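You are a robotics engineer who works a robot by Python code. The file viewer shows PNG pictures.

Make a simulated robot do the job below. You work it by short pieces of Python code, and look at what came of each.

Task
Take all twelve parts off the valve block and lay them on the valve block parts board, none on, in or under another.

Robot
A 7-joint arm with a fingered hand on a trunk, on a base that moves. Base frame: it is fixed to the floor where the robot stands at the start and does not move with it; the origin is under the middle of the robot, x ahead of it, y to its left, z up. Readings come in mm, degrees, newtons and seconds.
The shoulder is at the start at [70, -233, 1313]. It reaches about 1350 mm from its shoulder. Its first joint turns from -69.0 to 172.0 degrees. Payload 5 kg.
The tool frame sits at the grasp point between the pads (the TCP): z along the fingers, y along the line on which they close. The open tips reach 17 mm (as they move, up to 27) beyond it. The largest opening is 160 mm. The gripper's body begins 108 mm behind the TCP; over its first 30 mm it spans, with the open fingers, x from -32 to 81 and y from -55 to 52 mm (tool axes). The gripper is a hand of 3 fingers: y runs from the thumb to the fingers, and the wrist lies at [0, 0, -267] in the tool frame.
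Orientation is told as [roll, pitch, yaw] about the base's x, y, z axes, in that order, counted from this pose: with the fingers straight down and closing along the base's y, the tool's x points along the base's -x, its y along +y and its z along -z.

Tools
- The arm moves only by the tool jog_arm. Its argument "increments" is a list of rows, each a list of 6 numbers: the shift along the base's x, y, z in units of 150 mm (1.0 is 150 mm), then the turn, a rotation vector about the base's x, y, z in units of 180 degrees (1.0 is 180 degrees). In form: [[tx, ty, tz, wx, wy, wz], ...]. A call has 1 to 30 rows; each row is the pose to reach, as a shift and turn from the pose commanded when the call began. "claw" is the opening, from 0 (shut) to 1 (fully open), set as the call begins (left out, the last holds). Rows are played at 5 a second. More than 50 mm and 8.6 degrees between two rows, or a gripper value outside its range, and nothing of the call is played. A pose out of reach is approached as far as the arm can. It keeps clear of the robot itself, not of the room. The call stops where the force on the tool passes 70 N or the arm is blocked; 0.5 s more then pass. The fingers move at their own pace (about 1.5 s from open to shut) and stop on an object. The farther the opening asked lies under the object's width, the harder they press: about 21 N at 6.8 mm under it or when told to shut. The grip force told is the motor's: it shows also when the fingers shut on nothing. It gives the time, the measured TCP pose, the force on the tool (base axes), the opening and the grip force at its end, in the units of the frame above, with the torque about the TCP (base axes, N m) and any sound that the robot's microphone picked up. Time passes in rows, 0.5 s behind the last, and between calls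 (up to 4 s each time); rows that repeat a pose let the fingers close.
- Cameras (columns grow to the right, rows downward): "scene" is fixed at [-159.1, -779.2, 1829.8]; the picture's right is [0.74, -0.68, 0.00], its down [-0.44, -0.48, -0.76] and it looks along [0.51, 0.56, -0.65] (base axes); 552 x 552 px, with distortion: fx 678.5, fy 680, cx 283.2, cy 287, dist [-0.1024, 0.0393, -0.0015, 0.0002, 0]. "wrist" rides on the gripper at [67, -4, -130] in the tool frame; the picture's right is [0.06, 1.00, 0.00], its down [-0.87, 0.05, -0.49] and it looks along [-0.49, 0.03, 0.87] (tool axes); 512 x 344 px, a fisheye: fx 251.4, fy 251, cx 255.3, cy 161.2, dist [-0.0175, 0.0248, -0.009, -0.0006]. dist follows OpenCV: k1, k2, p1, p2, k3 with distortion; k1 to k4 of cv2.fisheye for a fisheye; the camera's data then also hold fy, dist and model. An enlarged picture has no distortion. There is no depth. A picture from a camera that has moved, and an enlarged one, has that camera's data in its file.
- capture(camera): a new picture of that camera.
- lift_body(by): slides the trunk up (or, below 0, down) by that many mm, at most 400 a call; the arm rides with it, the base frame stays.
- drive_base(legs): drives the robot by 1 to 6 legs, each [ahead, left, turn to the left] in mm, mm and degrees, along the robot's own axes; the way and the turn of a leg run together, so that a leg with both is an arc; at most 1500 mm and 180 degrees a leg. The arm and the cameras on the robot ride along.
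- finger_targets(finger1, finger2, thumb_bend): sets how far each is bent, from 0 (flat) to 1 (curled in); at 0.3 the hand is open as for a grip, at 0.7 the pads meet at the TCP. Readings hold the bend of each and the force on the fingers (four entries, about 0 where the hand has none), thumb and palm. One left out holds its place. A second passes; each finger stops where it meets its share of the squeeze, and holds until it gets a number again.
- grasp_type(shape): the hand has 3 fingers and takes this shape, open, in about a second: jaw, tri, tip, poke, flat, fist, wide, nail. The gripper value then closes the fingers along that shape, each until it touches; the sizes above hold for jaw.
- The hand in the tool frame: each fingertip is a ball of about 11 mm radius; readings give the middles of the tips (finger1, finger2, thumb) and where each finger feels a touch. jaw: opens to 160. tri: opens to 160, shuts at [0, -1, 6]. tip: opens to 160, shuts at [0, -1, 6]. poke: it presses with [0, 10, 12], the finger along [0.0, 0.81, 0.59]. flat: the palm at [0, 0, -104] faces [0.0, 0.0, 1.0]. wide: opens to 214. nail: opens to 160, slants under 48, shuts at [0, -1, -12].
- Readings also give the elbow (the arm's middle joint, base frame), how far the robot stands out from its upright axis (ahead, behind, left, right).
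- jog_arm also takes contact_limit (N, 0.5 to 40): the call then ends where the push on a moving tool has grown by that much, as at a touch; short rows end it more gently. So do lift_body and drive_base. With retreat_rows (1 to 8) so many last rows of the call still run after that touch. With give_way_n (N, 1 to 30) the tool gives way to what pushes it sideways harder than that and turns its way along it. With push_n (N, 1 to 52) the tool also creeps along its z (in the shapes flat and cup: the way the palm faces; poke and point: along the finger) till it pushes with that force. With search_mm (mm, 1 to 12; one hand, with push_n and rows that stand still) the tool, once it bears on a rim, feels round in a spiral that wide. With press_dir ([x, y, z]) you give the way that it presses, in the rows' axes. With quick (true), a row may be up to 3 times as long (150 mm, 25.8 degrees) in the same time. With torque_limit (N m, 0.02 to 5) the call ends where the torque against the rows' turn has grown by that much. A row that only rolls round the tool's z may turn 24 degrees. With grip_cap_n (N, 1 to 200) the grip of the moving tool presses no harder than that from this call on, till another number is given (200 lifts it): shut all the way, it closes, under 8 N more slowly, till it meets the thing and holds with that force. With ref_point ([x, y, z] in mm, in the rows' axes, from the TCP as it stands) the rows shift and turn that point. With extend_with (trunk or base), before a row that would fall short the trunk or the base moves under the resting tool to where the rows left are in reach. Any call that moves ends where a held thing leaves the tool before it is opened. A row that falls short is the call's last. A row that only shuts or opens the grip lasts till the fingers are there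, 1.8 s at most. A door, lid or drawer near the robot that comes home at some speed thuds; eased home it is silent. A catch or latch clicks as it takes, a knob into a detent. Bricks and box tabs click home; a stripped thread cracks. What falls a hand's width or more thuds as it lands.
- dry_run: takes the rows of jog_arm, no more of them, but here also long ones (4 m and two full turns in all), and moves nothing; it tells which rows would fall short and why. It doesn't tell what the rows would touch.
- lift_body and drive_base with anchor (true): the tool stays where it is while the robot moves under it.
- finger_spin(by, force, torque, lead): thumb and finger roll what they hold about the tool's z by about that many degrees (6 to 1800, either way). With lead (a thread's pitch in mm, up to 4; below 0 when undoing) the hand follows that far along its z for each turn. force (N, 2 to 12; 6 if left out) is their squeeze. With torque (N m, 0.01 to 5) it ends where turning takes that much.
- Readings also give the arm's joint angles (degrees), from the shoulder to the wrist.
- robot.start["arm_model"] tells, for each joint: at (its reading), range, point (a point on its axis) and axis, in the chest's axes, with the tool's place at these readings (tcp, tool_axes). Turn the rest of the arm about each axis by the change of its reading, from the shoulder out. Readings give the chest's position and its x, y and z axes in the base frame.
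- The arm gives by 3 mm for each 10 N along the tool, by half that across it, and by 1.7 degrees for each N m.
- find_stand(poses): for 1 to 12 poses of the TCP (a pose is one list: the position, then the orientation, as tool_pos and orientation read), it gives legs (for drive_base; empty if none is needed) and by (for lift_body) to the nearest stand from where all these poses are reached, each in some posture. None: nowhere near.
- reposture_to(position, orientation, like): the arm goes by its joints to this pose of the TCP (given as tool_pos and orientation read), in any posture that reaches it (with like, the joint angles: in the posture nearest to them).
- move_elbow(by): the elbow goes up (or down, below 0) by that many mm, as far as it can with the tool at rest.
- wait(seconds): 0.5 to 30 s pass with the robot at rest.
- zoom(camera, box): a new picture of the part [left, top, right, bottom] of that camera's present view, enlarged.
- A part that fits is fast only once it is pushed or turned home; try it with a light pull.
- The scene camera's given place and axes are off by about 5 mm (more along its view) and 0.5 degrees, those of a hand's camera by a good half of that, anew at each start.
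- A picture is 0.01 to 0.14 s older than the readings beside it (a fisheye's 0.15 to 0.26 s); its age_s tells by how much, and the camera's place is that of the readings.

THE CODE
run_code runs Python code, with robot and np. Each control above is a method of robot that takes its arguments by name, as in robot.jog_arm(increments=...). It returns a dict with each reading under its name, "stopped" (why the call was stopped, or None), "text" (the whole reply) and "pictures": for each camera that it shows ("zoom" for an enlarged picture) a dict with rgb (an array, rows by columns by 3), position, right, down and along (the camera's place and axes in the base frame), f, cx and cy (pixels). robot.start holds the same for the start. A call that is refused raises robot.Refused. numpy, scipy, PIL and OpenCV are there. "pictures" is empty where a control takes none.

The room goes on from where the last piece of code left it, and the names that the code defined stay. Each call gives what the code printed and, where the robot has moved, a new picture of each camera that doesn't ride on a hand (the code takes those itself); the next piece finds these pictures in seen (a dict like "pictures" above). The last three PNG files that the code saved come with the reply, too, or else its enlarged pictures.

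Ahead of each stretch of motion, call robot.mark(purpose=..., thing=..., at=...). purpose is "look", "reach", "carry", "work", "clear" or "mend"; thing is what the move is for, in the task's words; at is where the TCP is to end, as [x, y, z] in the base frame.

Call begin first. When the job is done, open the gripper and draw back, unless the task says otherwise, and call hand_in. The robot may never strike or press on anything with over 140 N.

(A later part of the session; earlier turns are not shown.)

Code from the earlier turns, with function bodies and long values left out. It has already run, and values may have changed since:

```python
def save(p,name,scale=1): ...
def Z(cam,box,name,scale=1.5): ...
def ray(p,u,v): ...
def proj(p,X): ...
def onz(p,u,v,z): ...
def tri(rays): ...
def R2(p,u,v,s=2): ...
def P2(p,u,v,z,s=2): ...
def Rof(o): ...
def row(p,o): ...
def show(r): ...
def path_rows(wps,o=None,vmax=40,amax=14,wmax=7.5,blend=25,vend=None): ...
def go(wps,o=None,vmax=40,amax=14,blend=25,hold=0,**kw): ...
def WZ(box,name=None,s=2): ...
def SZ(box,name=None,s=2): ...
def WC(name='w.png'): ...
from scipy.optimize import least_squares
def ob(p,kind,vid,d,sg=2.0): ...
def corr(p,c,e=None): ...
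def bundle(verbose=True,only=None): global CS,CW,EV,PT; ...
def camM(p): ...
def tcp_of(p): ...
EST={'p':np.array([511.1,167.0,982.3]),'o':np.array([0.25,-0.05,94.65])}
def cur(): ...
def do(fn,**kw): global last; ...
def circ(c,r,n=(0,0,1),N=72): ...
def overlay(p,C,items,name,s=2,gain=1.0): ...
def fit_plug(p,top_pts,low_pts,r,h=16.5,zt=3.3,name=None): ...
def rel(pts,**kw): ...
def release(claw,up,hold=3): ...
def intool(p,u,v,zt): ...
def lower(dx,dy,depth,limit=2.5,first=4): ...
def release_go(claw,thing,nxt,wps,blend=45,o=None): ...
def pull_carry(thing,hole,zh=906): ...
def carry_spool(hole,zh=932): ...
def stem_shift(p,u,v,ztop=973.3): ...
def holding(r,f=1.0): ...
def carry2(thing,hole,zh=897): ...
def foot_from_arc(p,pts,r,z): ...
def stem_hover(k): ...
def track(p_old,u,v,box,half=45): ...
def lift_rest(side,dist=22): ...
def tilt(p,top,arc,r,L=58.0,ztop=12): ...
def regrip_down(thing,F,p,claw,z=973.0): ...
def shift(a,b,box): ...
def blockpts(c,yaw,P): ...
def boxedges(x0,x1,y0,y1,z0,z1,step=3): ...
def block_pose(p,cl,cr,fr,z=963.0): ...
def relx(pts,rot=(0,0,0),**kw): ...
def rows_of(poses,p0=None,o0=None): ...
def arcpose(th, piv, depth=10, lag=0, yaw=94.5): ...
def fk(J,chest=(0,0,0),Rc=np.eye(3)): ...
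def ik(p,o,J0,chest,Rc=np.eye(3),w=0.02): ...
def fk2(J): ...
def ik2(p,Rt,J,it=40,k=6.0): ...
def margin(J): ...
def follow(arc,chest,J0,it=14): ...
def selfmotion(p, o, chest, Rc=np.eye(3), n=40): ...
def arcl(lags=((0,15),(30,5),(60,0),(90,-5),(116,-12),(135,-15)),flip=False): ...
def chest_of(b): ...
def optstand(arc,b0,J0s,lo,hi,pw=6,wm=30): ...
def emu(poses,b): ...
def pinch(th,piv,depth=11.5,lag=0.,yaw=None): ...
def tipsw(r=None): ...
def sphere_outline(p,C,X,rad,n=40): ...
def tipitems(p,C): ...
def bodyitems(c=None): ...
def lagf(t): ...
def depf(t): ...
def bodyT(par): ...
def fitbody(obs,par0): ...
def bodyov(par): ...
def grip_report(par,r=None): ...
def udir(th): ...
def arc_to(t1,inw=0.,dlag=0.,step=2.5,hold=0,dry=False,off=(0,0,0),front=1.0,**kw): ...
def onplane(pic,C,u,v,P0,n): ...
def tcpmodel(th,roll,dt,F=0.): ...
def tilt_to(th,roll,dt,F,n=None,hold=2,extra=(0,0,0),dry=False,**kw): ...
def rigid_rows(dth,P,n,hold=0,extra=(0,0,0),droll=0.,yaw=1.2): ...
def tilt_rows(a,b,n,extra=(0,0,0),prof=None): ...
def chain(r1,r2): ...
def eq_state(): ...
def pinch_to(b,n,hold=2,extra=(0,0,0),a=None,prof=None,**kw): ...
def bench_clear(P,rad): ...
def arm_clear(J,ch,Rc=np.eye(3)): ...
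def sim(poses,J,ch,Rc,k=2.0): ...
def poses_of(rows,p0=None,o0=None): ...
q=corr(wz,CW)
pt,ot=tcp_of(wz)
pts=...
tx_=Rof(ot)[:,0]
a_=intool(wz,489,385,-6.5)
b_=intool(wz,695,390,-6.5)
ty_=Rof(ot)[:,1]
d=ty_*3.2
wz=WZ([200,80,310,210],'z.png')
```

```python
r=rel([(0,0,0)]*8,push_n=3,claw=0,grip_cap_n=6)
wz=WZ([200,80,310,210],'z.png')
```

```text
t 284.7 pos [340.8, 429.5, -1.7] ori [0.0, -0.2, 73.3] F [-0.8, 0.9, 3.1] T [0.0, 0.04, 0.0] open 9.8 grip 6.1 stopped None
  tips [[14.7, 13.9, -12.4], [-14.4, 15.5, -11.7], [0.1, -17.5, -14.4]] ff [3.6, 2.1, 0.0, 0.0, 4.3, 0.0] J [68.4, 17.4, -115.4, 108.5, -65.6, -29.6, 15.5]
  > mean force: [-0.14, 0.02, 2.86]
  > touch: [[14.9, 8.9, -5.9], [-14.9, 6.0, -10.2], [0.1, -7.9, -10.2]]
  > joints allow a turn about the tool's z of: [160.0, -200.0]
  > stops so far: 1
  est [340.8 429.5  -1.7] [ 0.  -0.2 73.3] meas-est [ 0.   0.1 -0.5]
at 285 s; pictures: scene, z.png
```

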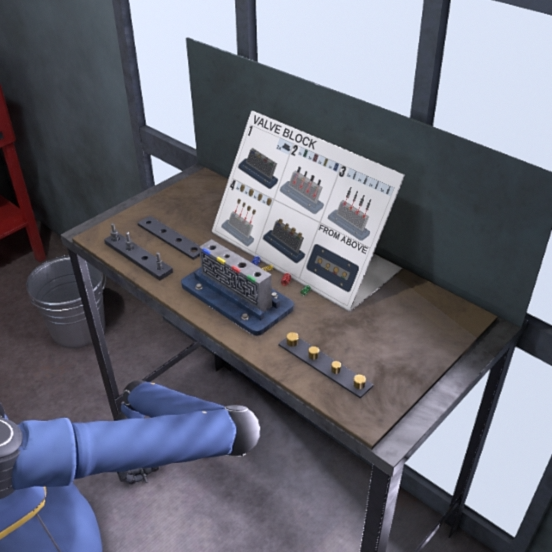

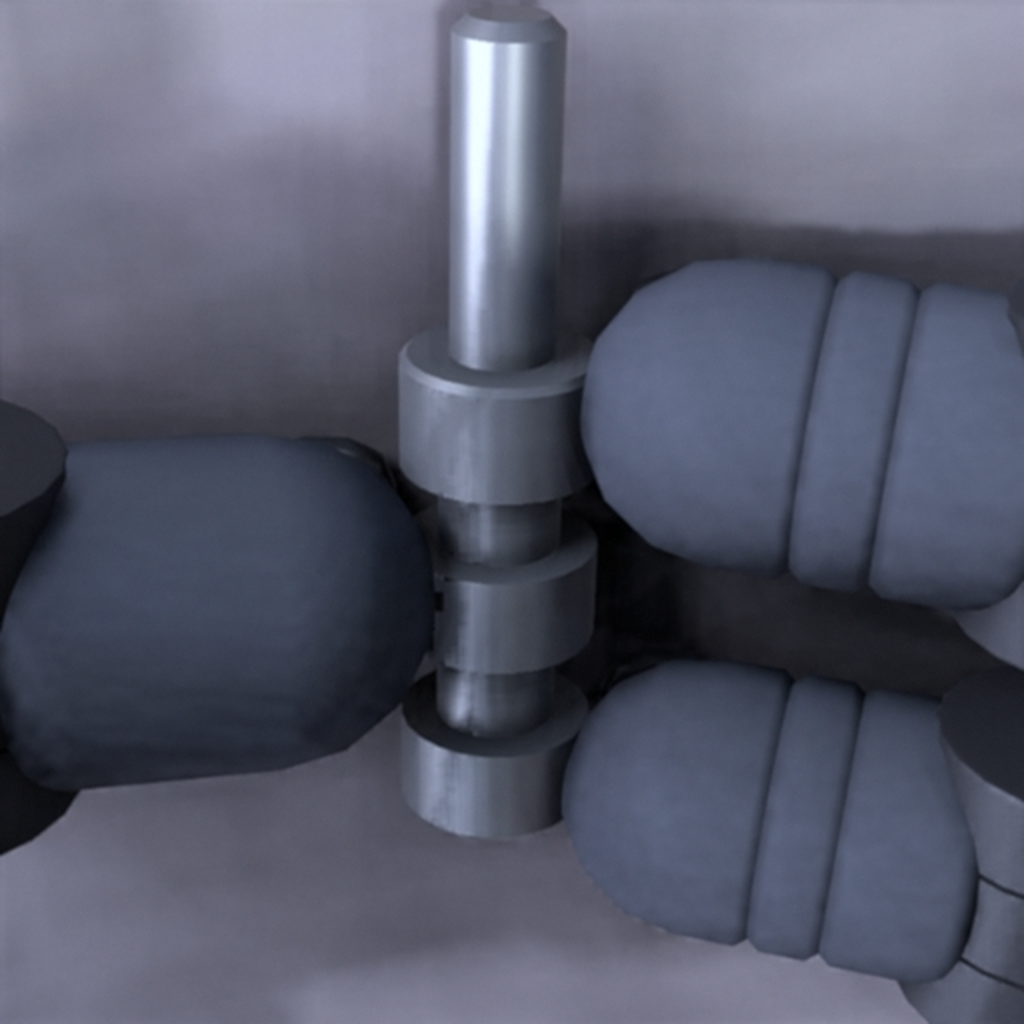

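```python
robot.mark(purpose='carry',thing='green spool',at=[590.,-140.,861.])
Wf0=wz
r=rel([(0,0,3),(0,0,9),(0,0,17),(0,0,24)])
wz=WZ([200,80,310,210],'z.png')
```

```text
t 285.9 pos [341.6, 430.7, 21.1] ori [-0.1, -0.2, 73.3] F [0.6, -0.1, -0.4] T [0.02, 0.02, -0.01] open 6.7 grip 6.2 stopped None
  tips [[14.8, 13.3, -12.3], [-15.2, 13.8, -11.7], [0.4, -15.5, -13.0]] ff [2.2, 1.3, 0.0, 0.0, 3.9, 0.0] J [69.8, 17.8, -114.5, 110.8, -67.5, -29.0, 17.6]
  > touch: [[12.0, 4.9, -4.7], [-16.4, 5.7, -3.9], [3.1, -8.1, -4.8]]
  > joints allow a turn about the tool's z of: [160.0, -200.0]
  > stops so far: 1
  est [341.  429.9  21.9] [-0.  -0.2 73.3] meas-est [ 0.8  1.2 -1.2]
at 286 s; pictures: scene, z.png
```

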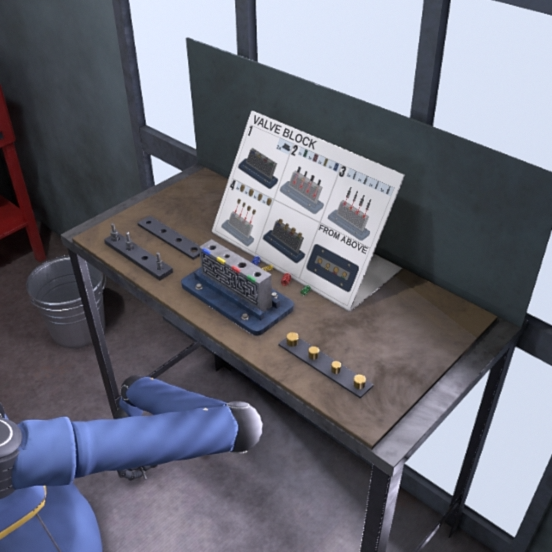

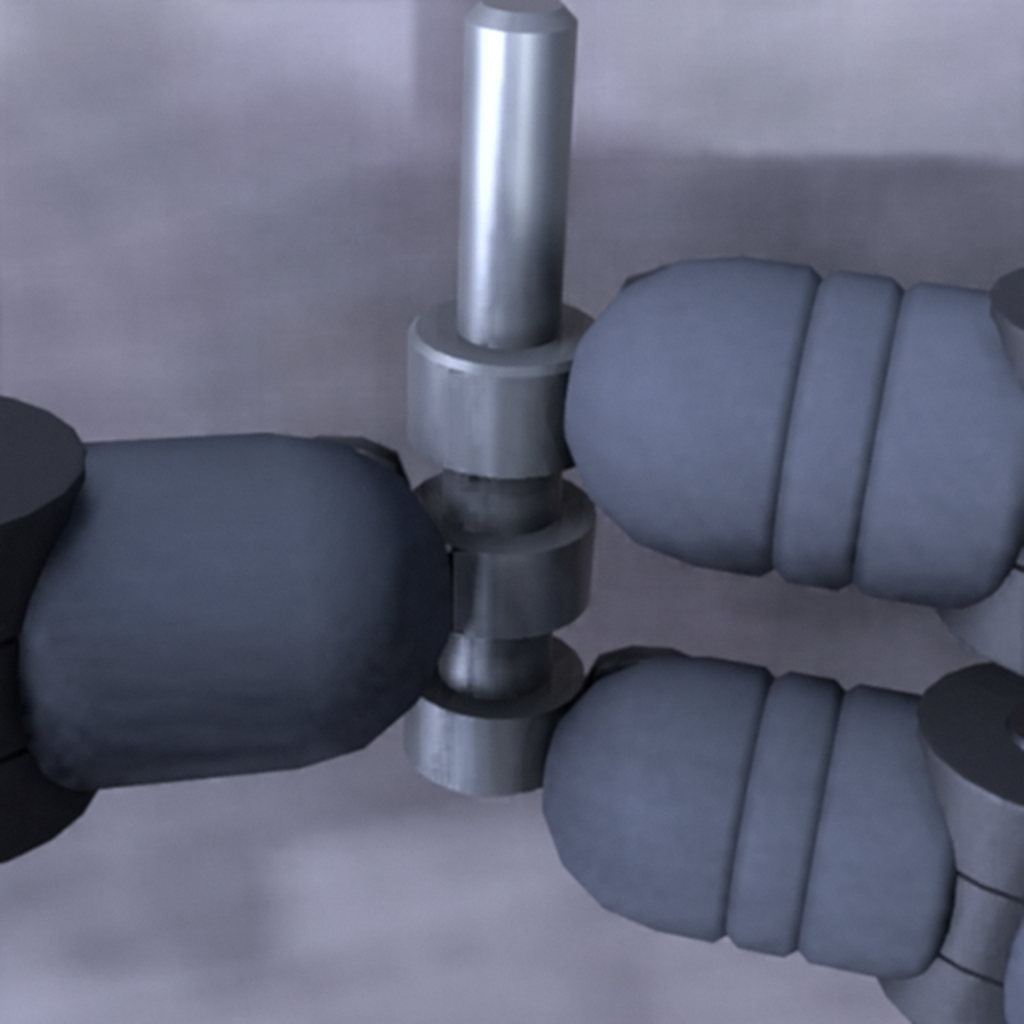

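```python
Wf1=wz
r=do(robot.wait,seconds=3)
wz=WZ([200,80,310,210],'z.png')
for box in [(225,0,295,120),(200,140,290,260),(200,300,275,410),(300,130,420,300),(40,215,200,390)]: print(box,shift(Wf1,wz,box))
```

```text
t 288.9 pos [341.7, 430.7, 20.9] ori [-0.1, -0.2, 73.3] F [-0.4, -0.8, -0.8] T [0.03, -0.01, -0.01] open 6.6 grip 5.1 stopped None
  tips [[14.8, 13.3, -12.3], [-15.2, 13.8, -11.7], [0.4, -15.5, -13.0]] ff [2.3, 1.4, 0.0, 0.0, 4.0, 0.0] J [69.8, 17.8, -114.5, 110.8, -67.5, -29.0, 17.6]
  > mean force: [0.27, 0.0, -0.27]
  > touch: [[12.0, 5.2, -5.4], [-17.1, 6.1, -3.6], [1.6, -7.7, -4.8]]
  > stops so far: 1
  est [341.2 430.1  21.6] [-0.1 -0.2 73.3] meas-est [ 0.7  0.8 -1. ]
(225, 0, 295, 120) ((-0.034133139735473605, -1.0133242115583627), 0.7986952578579938)
(200, 140, 290, 260) ((0.07143509058519015, -1.4507753565372923), 0.6644851351667334)
(200, 300, 275, 410) ((0.5933799771357755, -1.1647704842217408), 0.827139283074273)
(300, 130, 420, 300) ((-0.11179627432212413, -0.19282915778040888), 0.6864310794406467)
(40, 215, 200, 390) ((-0.7761101867034199, -0.42763210399853335), 0.5192500942283207)
at 289 s; pictures: scene, z.png
```

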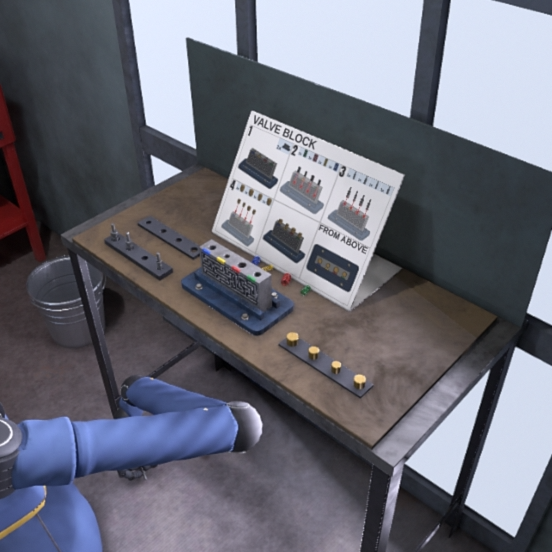

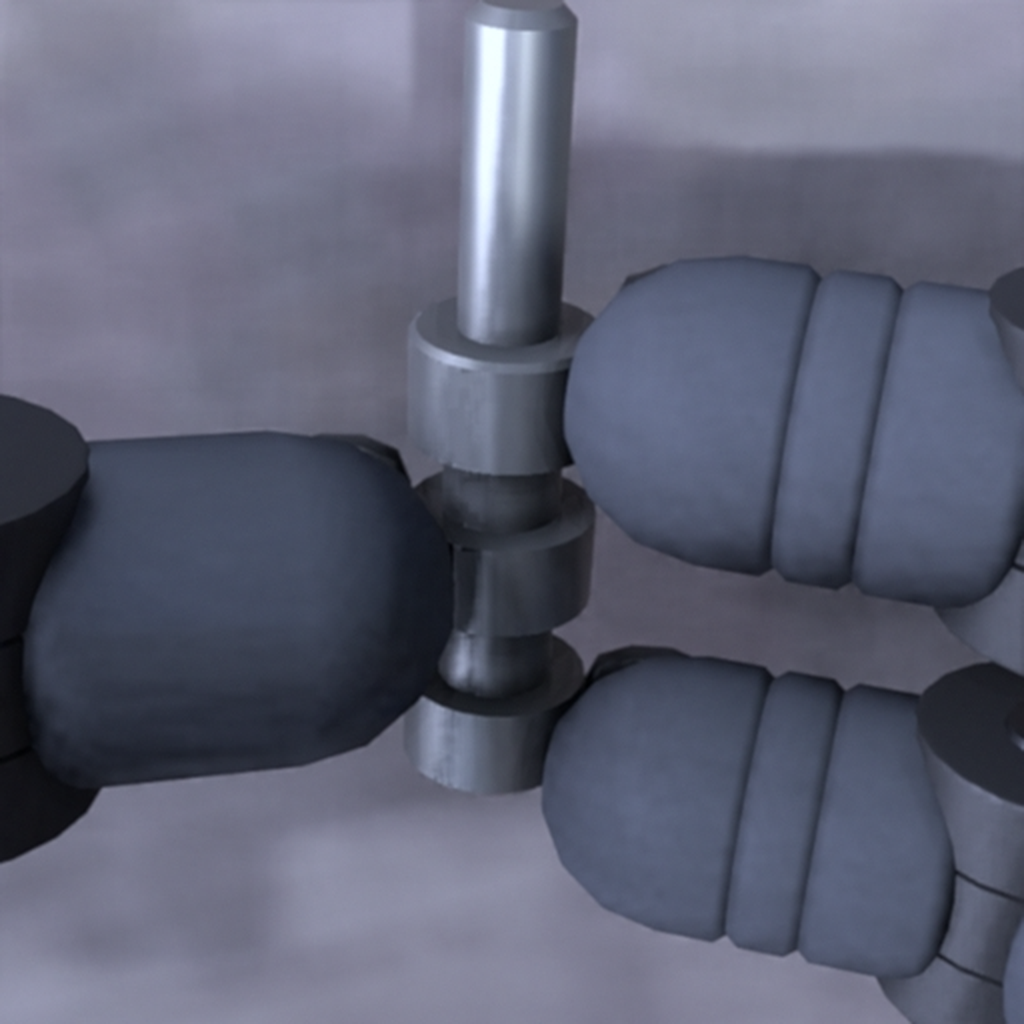

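```python
Wf2=wz
r=do(robot.wait,seconds=4)
wz=WZ([200,80,310,210],'z.png')
for box in [(225,0,295,120),(200,140,290,260),(200,300,275,410),(300,130,420,300),(40,215,200,390)]: print(box,shift(Wf2,wz,box))
zs=SZ([110,445,160,495],'a.png')
```

```text
t 292.9 pos [341.7, 430.7, 20.9] ori [-0.1, -0.2, 73.3] F [-0.6, 0.7, -1.2] T [0.0, -0.03, 0.02] open 6.6 grip 6.3 stopped None
  tips [[14.8, 13.3, -12.3], [-15.2, 13.8, -11.7], [0.4, -15.5, -13.0]] ff [2.4, 1.5, 0.0, 0.0, 3.9, 0.0] J [69.8, 17.8, -114.5, 110.8, -67.5, -29.0, 17.6]
  > mean force: [-0.01, -0.07, -0.35]
  > touch: [[12.1, 4.6, -4.5], [-16.8, 5.3, -3.2], [1.6, -7.6, -5.1]]
  > stops so far: 1
  est [341.4 430.3  21.4] [-0.1 -0.2 73.3] meas-est [ 0.5  0.6 -0.7]
(225, 0, 295, 120) ((0.007612570817379094, -0.02884287369066385), 0.94806745228944)
(200, 140, 290, 260) ((-0.015345171964362692, -0.041767730177880935), 0.8701159141681812)
(200, 300, 275, 410) ((0.43624857027981534, 0.02970004412612326), 0.8650989002651639)
(300, 130, 420, 300) ((0.019238003462426434, -0.04394627337345014), 0.9475691731770833)
(40, 215, 200, 390) ((0.021404497454213356, 0.004890811892437341), 0.8596579953034719)
at 293 s; pictures: scene, z.png, a.png
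```

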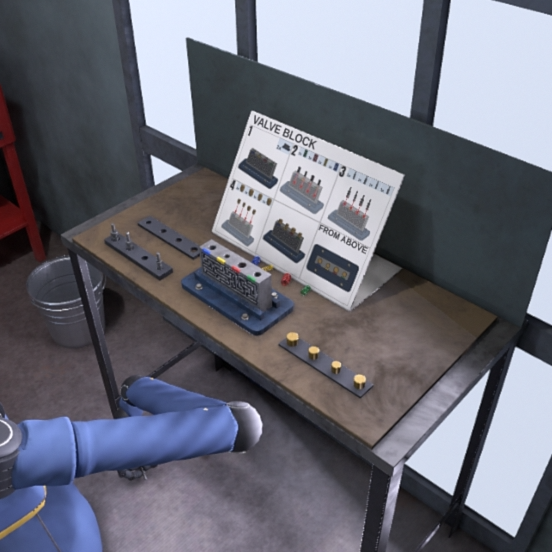

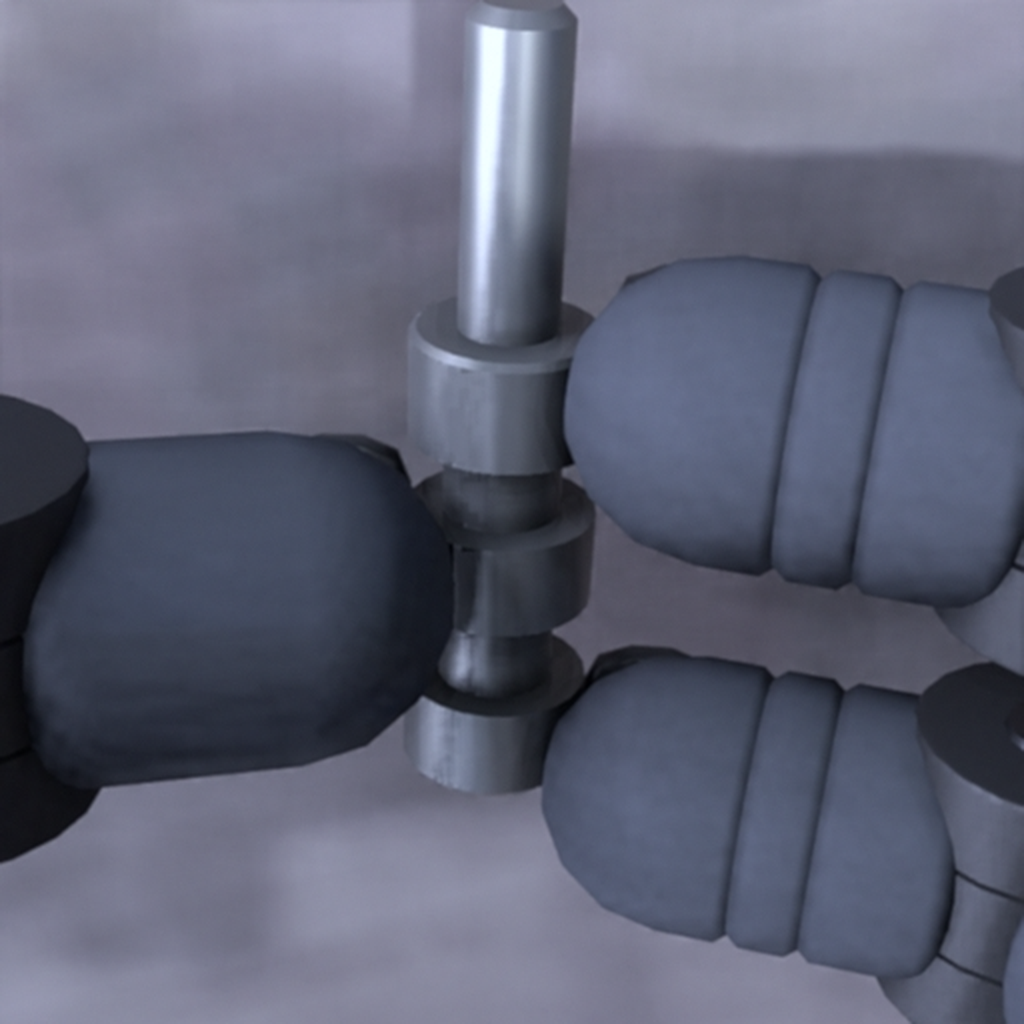

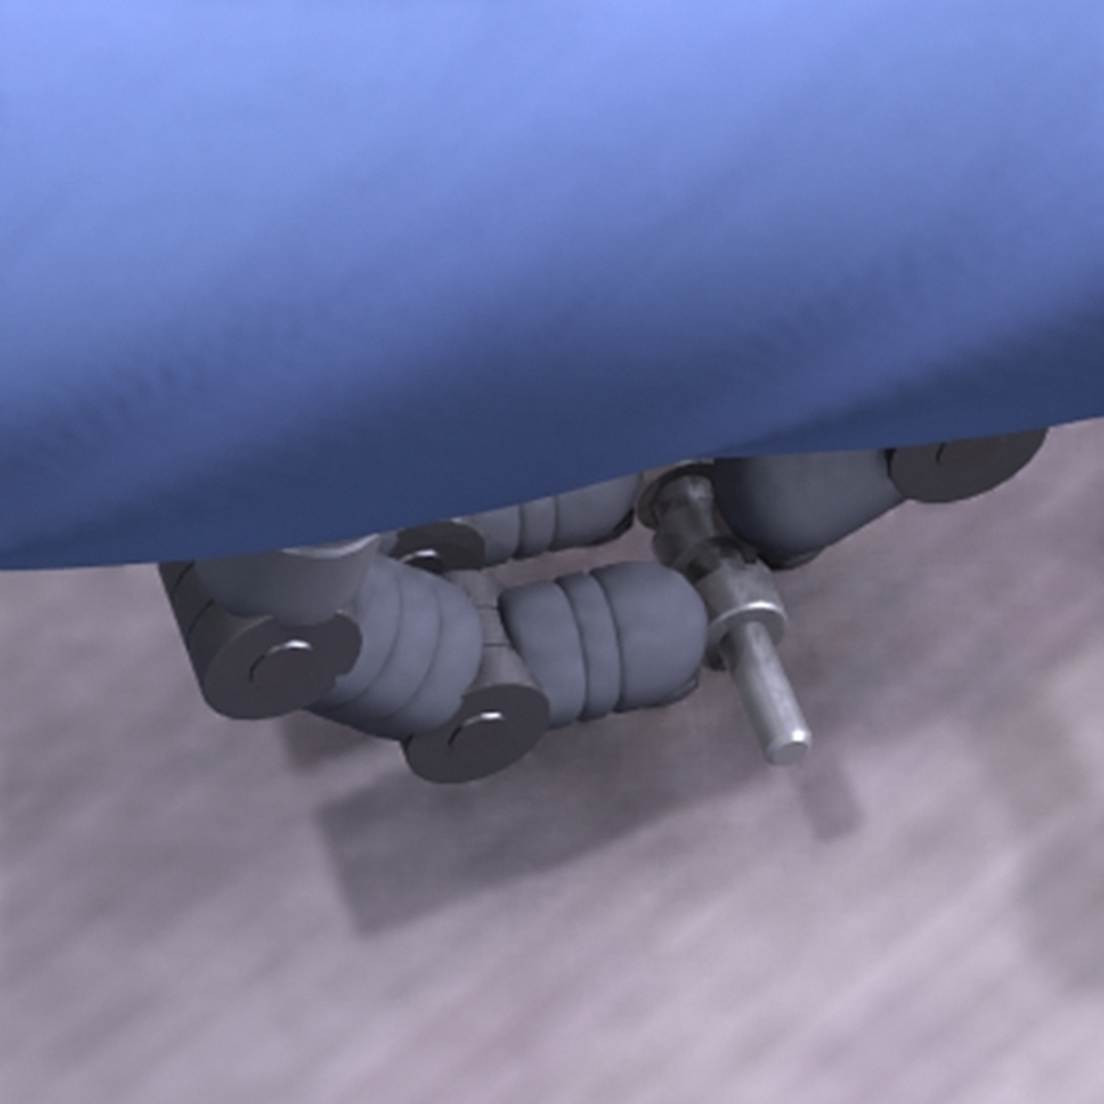

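```python
Wf3=wz
T2=np.array([278.,65,125.])
rows=path_rows([(332,380,50),T2],(0,0,74),vmax=30,amax=5,blend=45)
print(len(rows),robot.dry_run(increments=rows)['text'])
r=do(robot.jog_arm,increments=rows)
J=np.array(r['joint angles']); ch=np.array(r['chest position']); Rc=np.array(r['chest axes']).T
print(r['elbow'],'raising',[int(arm_clear(J,ch+[0,0,d],Rc)[0]) for d in range(0,801,100)])
wz=WZ([200,80,310,210],'z.png')
for box in [(225,0,295,120),(200,140,290,260),(200,300,275,410),(300,130,420,300),(40,215,200,390)]: print(box,shift(Wf3,wz,box))
```

```text
18 every row is in reach
fingertips at the last pose, as now bent (base frame): [[262.0, 54.0, 137.0], [270.0, 83.0, 137.0], [294.0, 61.0, 138.0]]
t 296.8 pos [277.9, 63.7, 124.7] ori [0.1, 0.0, 74.0] F [0.2, -0.6, 0.2] T [0.01, -0.01, 0.01] open 6.5 grip 6.0 stopped None
  tips [[14.8, 13.3, -12.3], [-15.5, 13.1, -12.6], [0.4, -15.5, -13.0]] ff [2.6, 2.2, 0.0, 0.1, 4.9, 0.0] J [79.6, 64.5, -119.8, 132.1, -62.0, -28.8, -12.8]
  > touch: [[12.9, 5.4, -2.3], [-12.9, 5.3, -3.0], [2.1, -8.7, -3.0]]
  > joints allow a turn about the tool's z of: [180.0, -160.0]
  > stops so far: 1
  est [278.   64.6 124.9] [ 0.  0. 74.] meas-est [-0.1 -1.3 -0.3]
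[191.7, -316.6, 670.9] raising [203, 163, 132, 100, 69, 67, 69, 71, 88]
(225, 0, 295, 120) ((6.1510332727643195, -3.3916080846741252), 0.14029614020276954)
(200, 140, 290, 260) ((1.3005136932757821, -4.559606133126508), 0.3294695700539483)
(200, 300, 275, 410) ((-1.1882385733070464, -2.730840432101573), 0.12579052140977648)
(300, 130, 420, 300) ((0.7855211861574318, -0.10585877726551018), 0.6195099786475853)
(40, 215, 200, 390) ((0.46487665843351067, 0.15368213830217314), 0.24716922442118328)
at 297 s; pictures: scene, z.png
```

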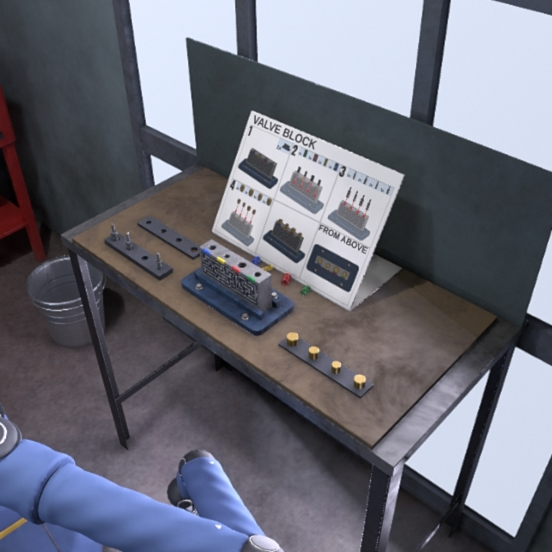

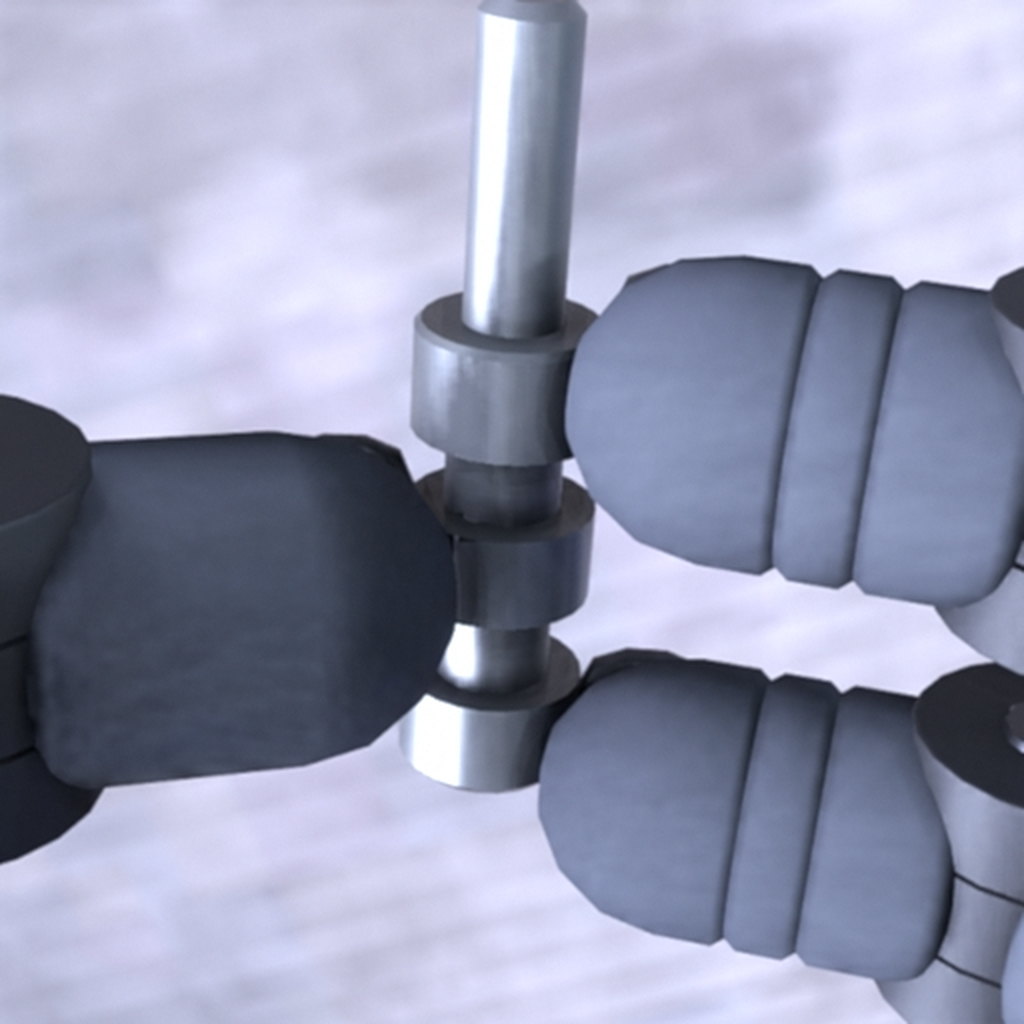

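```python
def spool_fit(p,edges,sil,x0=None):
    q=corr(p,CW); tp,to=tcp_of(p); R=Rof(to)
    def pr(X): return (proj(q,tp+R@X)+.5)*2-.5
    def f(x):
        c=np.array(x[:3]); a=np.array([1,x[3],x[4]]); a/=np.linalg.norm(a); u=np.cross([0,0,1],a); u/=np.linalg.norm(u); v=np.cross(a,u); out=[]
        for s,vv in edges:
            P=np.array([pr(c+a*s+7.15*(u*np.cos(t)+v*np.sin(t))) for t in np.linspace(-2.2,-0.9,15)]); out.append(P[:,1].max()-vv)
        for s,side,uu in sil:
            P=np.array([pr(c+a*s+7.15*(u*np.cos(t)+v*np.sin(t))) for t in np.linspace(0,2*np.pi,120)]); out.append((P[:,0].min() if side<0 else P[:,0].max())-uu)
        return out+[x[4]*30]
    s=least_squares(f,[-18,0,-6,0,0.]); print(s.x.round(2),np.round(s.fun,1)); return s.x
np.set_printoptions(precision=2)
# distances from the foot: land1 0-7, land2 14-21, land3 28-36 (near edges seen from above)
f0=spool_fit(Wf0,[(0,836),(14,672),(27.5,503)],[(3,-1,401),(3,1,588),(17,1,596),(32,-1,399),(32,1,604)])
f3=spool_fit(Wf3,[(0,791),(14,636),(27.5,474)],[(3,-1,404),(3,1,584),(17,1,594),(32,-1,408)])
f4=spool_fit(wz,[(0,791),(14,629),(27.5,464)],[(3,-1,400),(3,1,579),(17,1,592),(32,-1,412)])
Wf4=wz
r=do(robot.wait,seconds=2)
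wz=WZ([200,80,310,210],None)
for box in [(225,0,295,120),(200,140,290,260),(200,300,275,410)]: print(box,shift(Wf4,wz,box))
```

```text
[-20.02  -0.19  -8.65  -0.04  -0.  ] [-0.8  2.  -1.2  0.9 -0.6 -0.7 -0.3  0.6 -0. ]
[-20.09  -0.37  -2.31  -0.02  -0.04] [-0.4  1.3 -0.9  0.6 -0.7  0.1 -0.  -1.1]
[-20.43  -0.79  -2.37  -0.     0.02] [-1.   2.1 -1.1  0.3 -0.4  0.1 -0.1  0.7]
t 298.8 pos [278.0, 64.2, 124.5] ori [0.2, 0.1, 74.3] F [-0.4, -0.6, -0.4] T [-0.01, 0.02, -0.02] open 5.8 grip 5.6 stopped None
  tips [[14.8, 13.3, -12.3], [-14.7, 12.5, -12.1], [0.4, -15.5, -13.0]] ff [2.8, 1.8, 0.1, 0.1, 4.3, 0.0] J [79.6, 64.5, -119.7, 132.0, -62.1, -28.7, -13.3]
  > mean force: [0.06, -0.01, -0.27]
  > touch: [[13.0, 5.4, -2.7], [-14.7, 6.0, -2.7], [2.5, -9.3, -2.0]]
  > stops so far: 1
  est [277.98  64.49 124.79] [ 0.08  0.03 74.09] meas-est [ 0.03 -0.41 -0.41]
(225, 0, 295, 120) ((-2.5836214595827087, 0.7875437688207754), 0.29001702467600504)
(200, 140, 290, 260) ((0.44731610363685803, 0.07299961356820717), 0.96128381340592)
(200, 300, 275, 410) ((1.723082785541493, -1.164851945048909), 0.8897590963575575)
at 299 s; pictures: scene, 498_zoom.png
```

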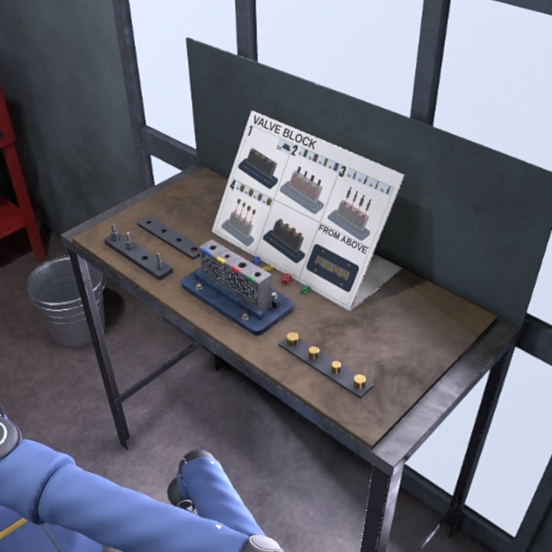

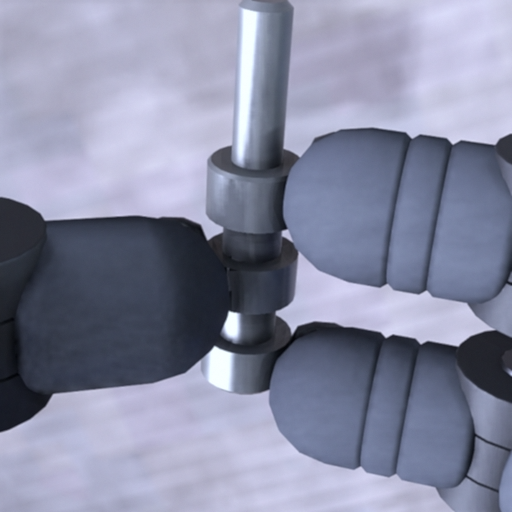

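```python
Wf5=wz
def gripok(r): return r['opening']>4.5 and r['finger forces'][4]>2.5 and not r['stopped']
r=do(robot.lift_body,by=400); EST['p']=np.array(r['tool_pos'],float); EST['o']=np.array(r['orientation'],float)
wz=WZ([200,80,310,210],'z.png')
for box in [(200,140,290,260),(200,300,275,410)]: print(box,shift(Wf5,wz,box))
```

```text
t 304.1 pos [278.6, 64.2, 523.6] ori [0.2, 0.0, 74.3] F [-1.3, -0.4, -1.2] T [0.0, -0.01, -0.01] open 5.8 grip 6.1 stopped None
  tips [[14.8, 13.3, -12.3], [-14.7, 12.5, -12.1], [0.4, -15.5, -13.0]] ff [2.6, 2.5, 0.0, 0.0, 5.1, 0.0] J [79.5, 64.2, -119.8, 132.1, -62.1, -28.9, -12.9]
  > touch: [[13.4, 5.2, -3.2], [-14.1, 5.6, -3.1], [0.5, -8.6, -2.4]]
  > stops so far: 1
  est [278.6  64.2 523.6] [ 0.2  0.  74.3] meas-est [  0.62  -0.29 398.81]
(200, 140, 290, 260) ((-0.46250107695468756, -0.5568481945788477), 0.5062908026024148)
(200, 300, 275, 410) ((-0.09828272000498828, -0.0401594617537242), 0.6980306220584446)
at 304 s; pictures: scene, z.png
```

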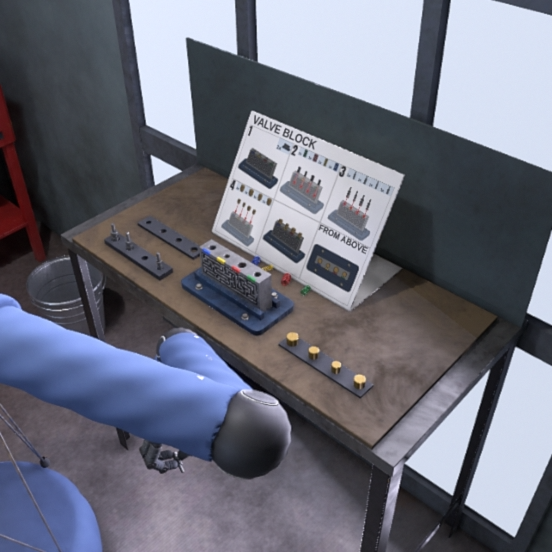

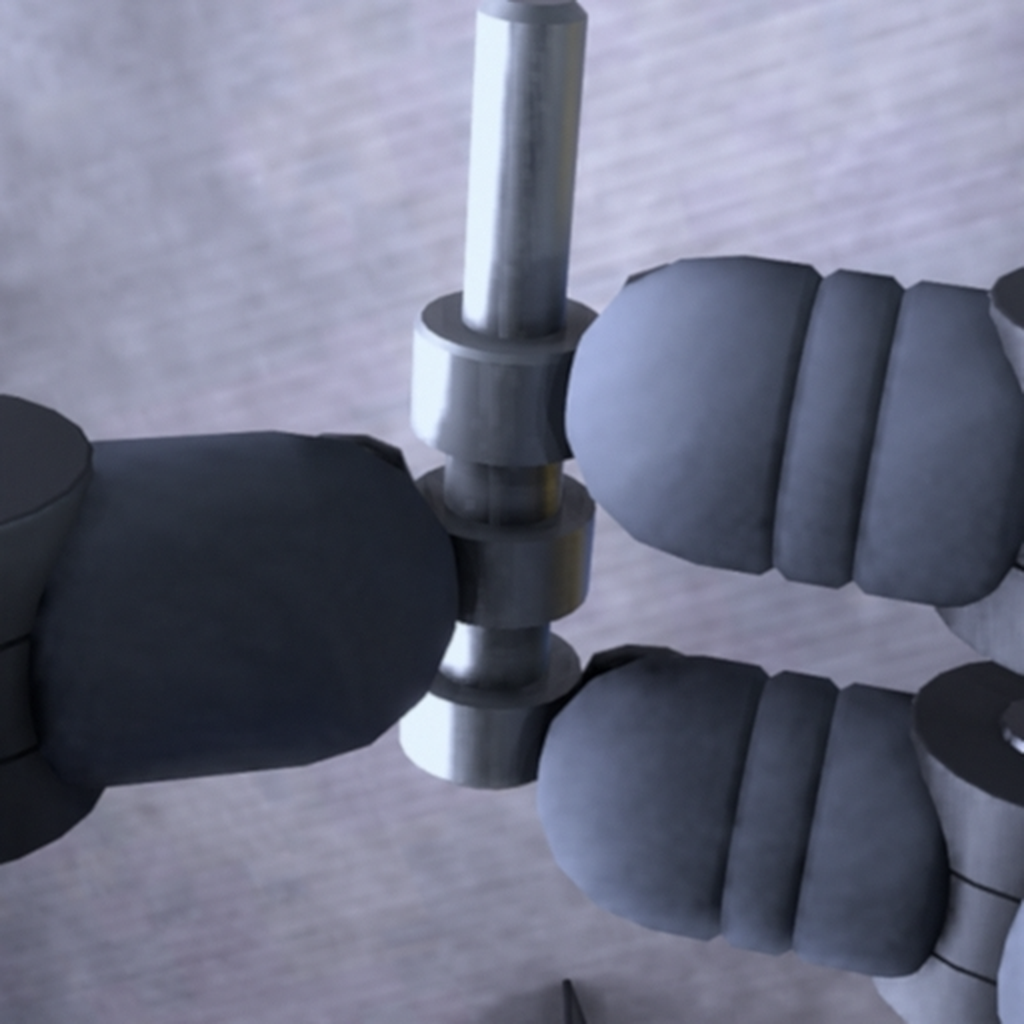

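```python
print({k:v for k,v in PT.items() if k.startswith('R')})
r=do(robot.lift_body,by=400); EST['p']=np.array(r['tool_pos'],float); EST['o']=np.array(r['orientation'],float)
if gripok(r):
    S=np.array([628.,-175,880])
    robot.mark(purpose='carry',thing='green spool',at=[628.,-175.,867.])
    rows=path_rows([(440,-60,925),(622,-171,922),S],(0,0,80),vmax=30,amax=5,blend=28)
    d=robot.dry_run(increments=rows); print(len(rows),d['text'])
    if 'every row' in d['text']: r=do(robot.jog_arm,increments=rows)
wz=WZ([200,80,310,210],'z.png'); w=WC('w.png')
```

```text
{'R0': array([498.8 , -88.48, 868.23]), 'R1': array([ 503.35, -143.33,  868.25]), 'R2': array([ 507.91, -198.2 ,  868.23]), 'R3': array([ 512.47, -253.08,  868.23])}
t 309.6 pos [280.2, 63.2, 922.5] ori [0.2, 0.0, 74.3] F [-0.2, -0.3, 1.0] T [0.01, 0.02, 0.01] open 5.8 grip 6.3 stopped None
  tips [[14.8, 13.3, -12.3], [-14.7, 12.5, -12.1], [0.4, -15.5, -13.0]] ff [2.5, 2.6, 0.1, 0.0, 5.1, 0.0] J [79.9, 64.0, -120.2, 132.3, -62.1, -28.9, -12.6]
  > touch: [[14.2, 5.5, -3.1], [-12.7, 5.6, -3.1], [-0.6, -8.5, -2.3]]
  > stops so far: 1
  est [280.2  63.2 922.5] [ 0.2  0.  74.3] meas-est [  1.6  -1.  398.9]
20 every row is in reach
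fingertips at the last pose, as now bent (base frame): [[611.0, -186.0, 894.0], [616.0, -156.0, 894.0], [642.0, -176.0, 895.0]]
t 314.5 pos [626.1, -175.0, 883.6] ori [-0.4, 0.3, 79.9] F [-0.2, 0.6, -0.2] T [0.01, 0.03, 0.0] open 5.8 grip 5.9 stopped None
  tips [[14.8, 13.3, -12.3], [-14.7, 12.5, -12.1], [0.4, -15.5, -13.0]] ff [2.4, 2.6, 0.0, 0.0, 5.0, 0.0] J [82.6, 55.4, -116.3, 78.0, -57.2, 1.4, -56.2]
  > touch: [[14.2, 4.7, -2.8], [-12.4, 5.4, -2.6], [0.3, -8.5, -1.8]]
  > joints allow a turn about the tool's z of: [240.0, -120.0]
  > stops so far: 1
  est [ 626.1 -175.   883.6] [-0.4  0.3 79.9] meas-est [-1.9  0.   3.6]
at 315 s; pictures: scene, z.png, w.png
```

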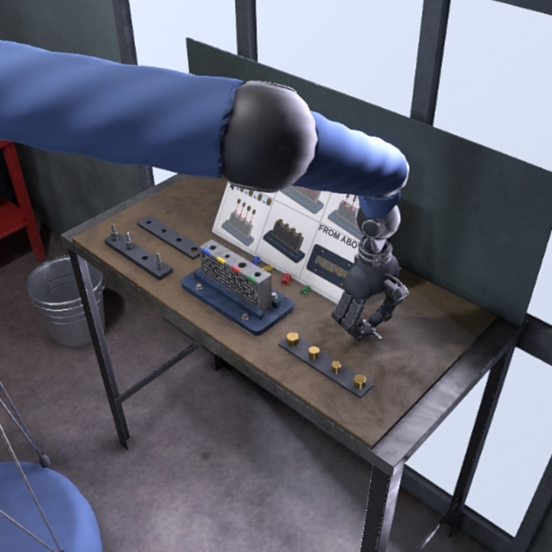

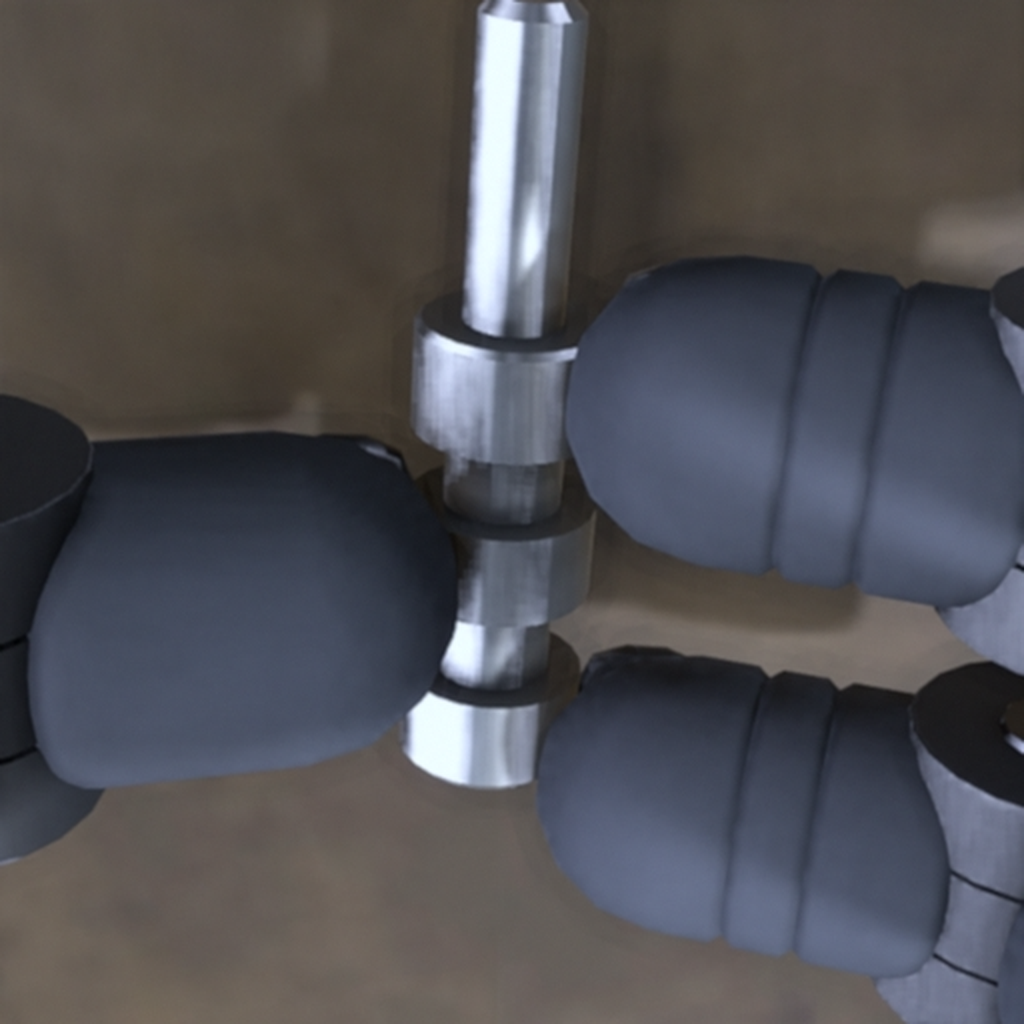

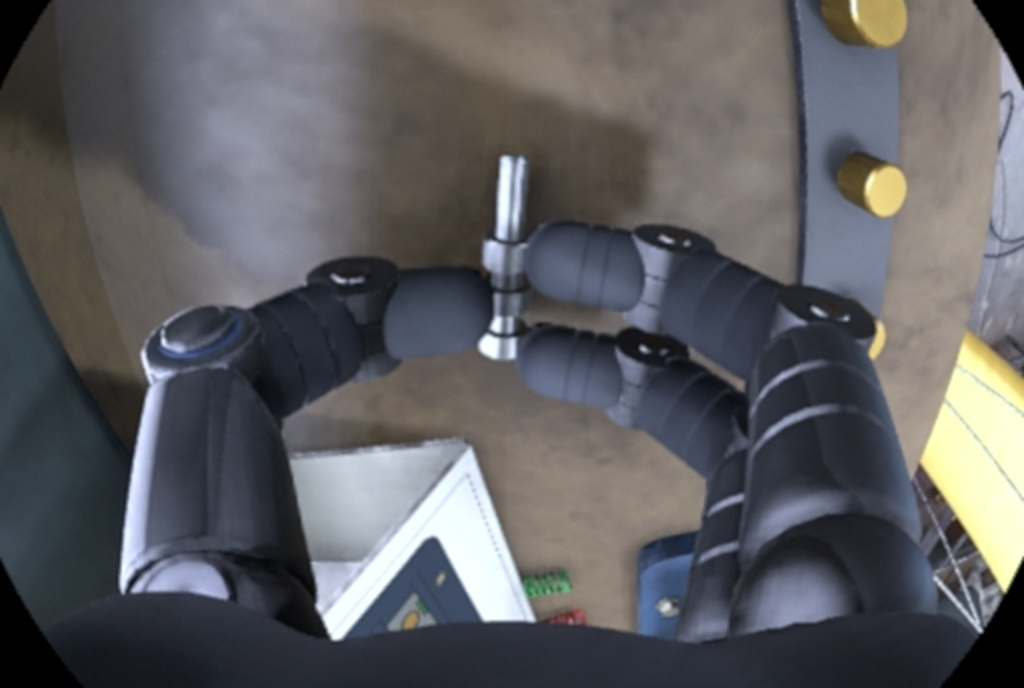

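```python
r=rel([(0,0,-z_) for z_ in (4,8,12,14.5,16.5,18,19.5)],contact_limit=2.0)
wz=WZ([200,80,310,210],'z.png'); z=SZ([335,305,395,365],'a.png')
```

```text
t 316.3 pos [626.0, -172.8, 866.1] ori [-0.4, 0.3, 79.9] F [0.5, -0.4, -0.2] T [-0.02, 0.0, 0.02] open 6.0 grip 6.1 stopped stopped in row 6: the force on the tool changed by as much as was asked; the commanded pose now lies on the row's line, as far along as the tool got
  tips [[14.8, 13.3, -12.3], [-14.7, 12.5, -12.1], [0.4, -15.5, -13.0]] ff [2.5, 2.6, 0.0, 0.0, 5.4, 0.1] J [81.2, 54.7, -116.2, 76.6, -56.0, 1.5, -56.6]
  > touch: [[12.5, 4.7, -2.8], [-12.7, 6.4, -2.7], [-1.2, -7.6, -2.8]]
  > joints allow a turn about the tool's z of: [240.0, -120.0]
  > stops so far: 1
  > stopped in row 6: the force on the tool changed by as much as was asked; the commanded pose now lies on the row's line, as far along as the tool got
  est [ 626.  -172.8  866.1] [-0.4  0.3 79.9] meas-est [-0.1  2.2  2. ]
at 316 s; pictures: scene, z.png, a.png
```

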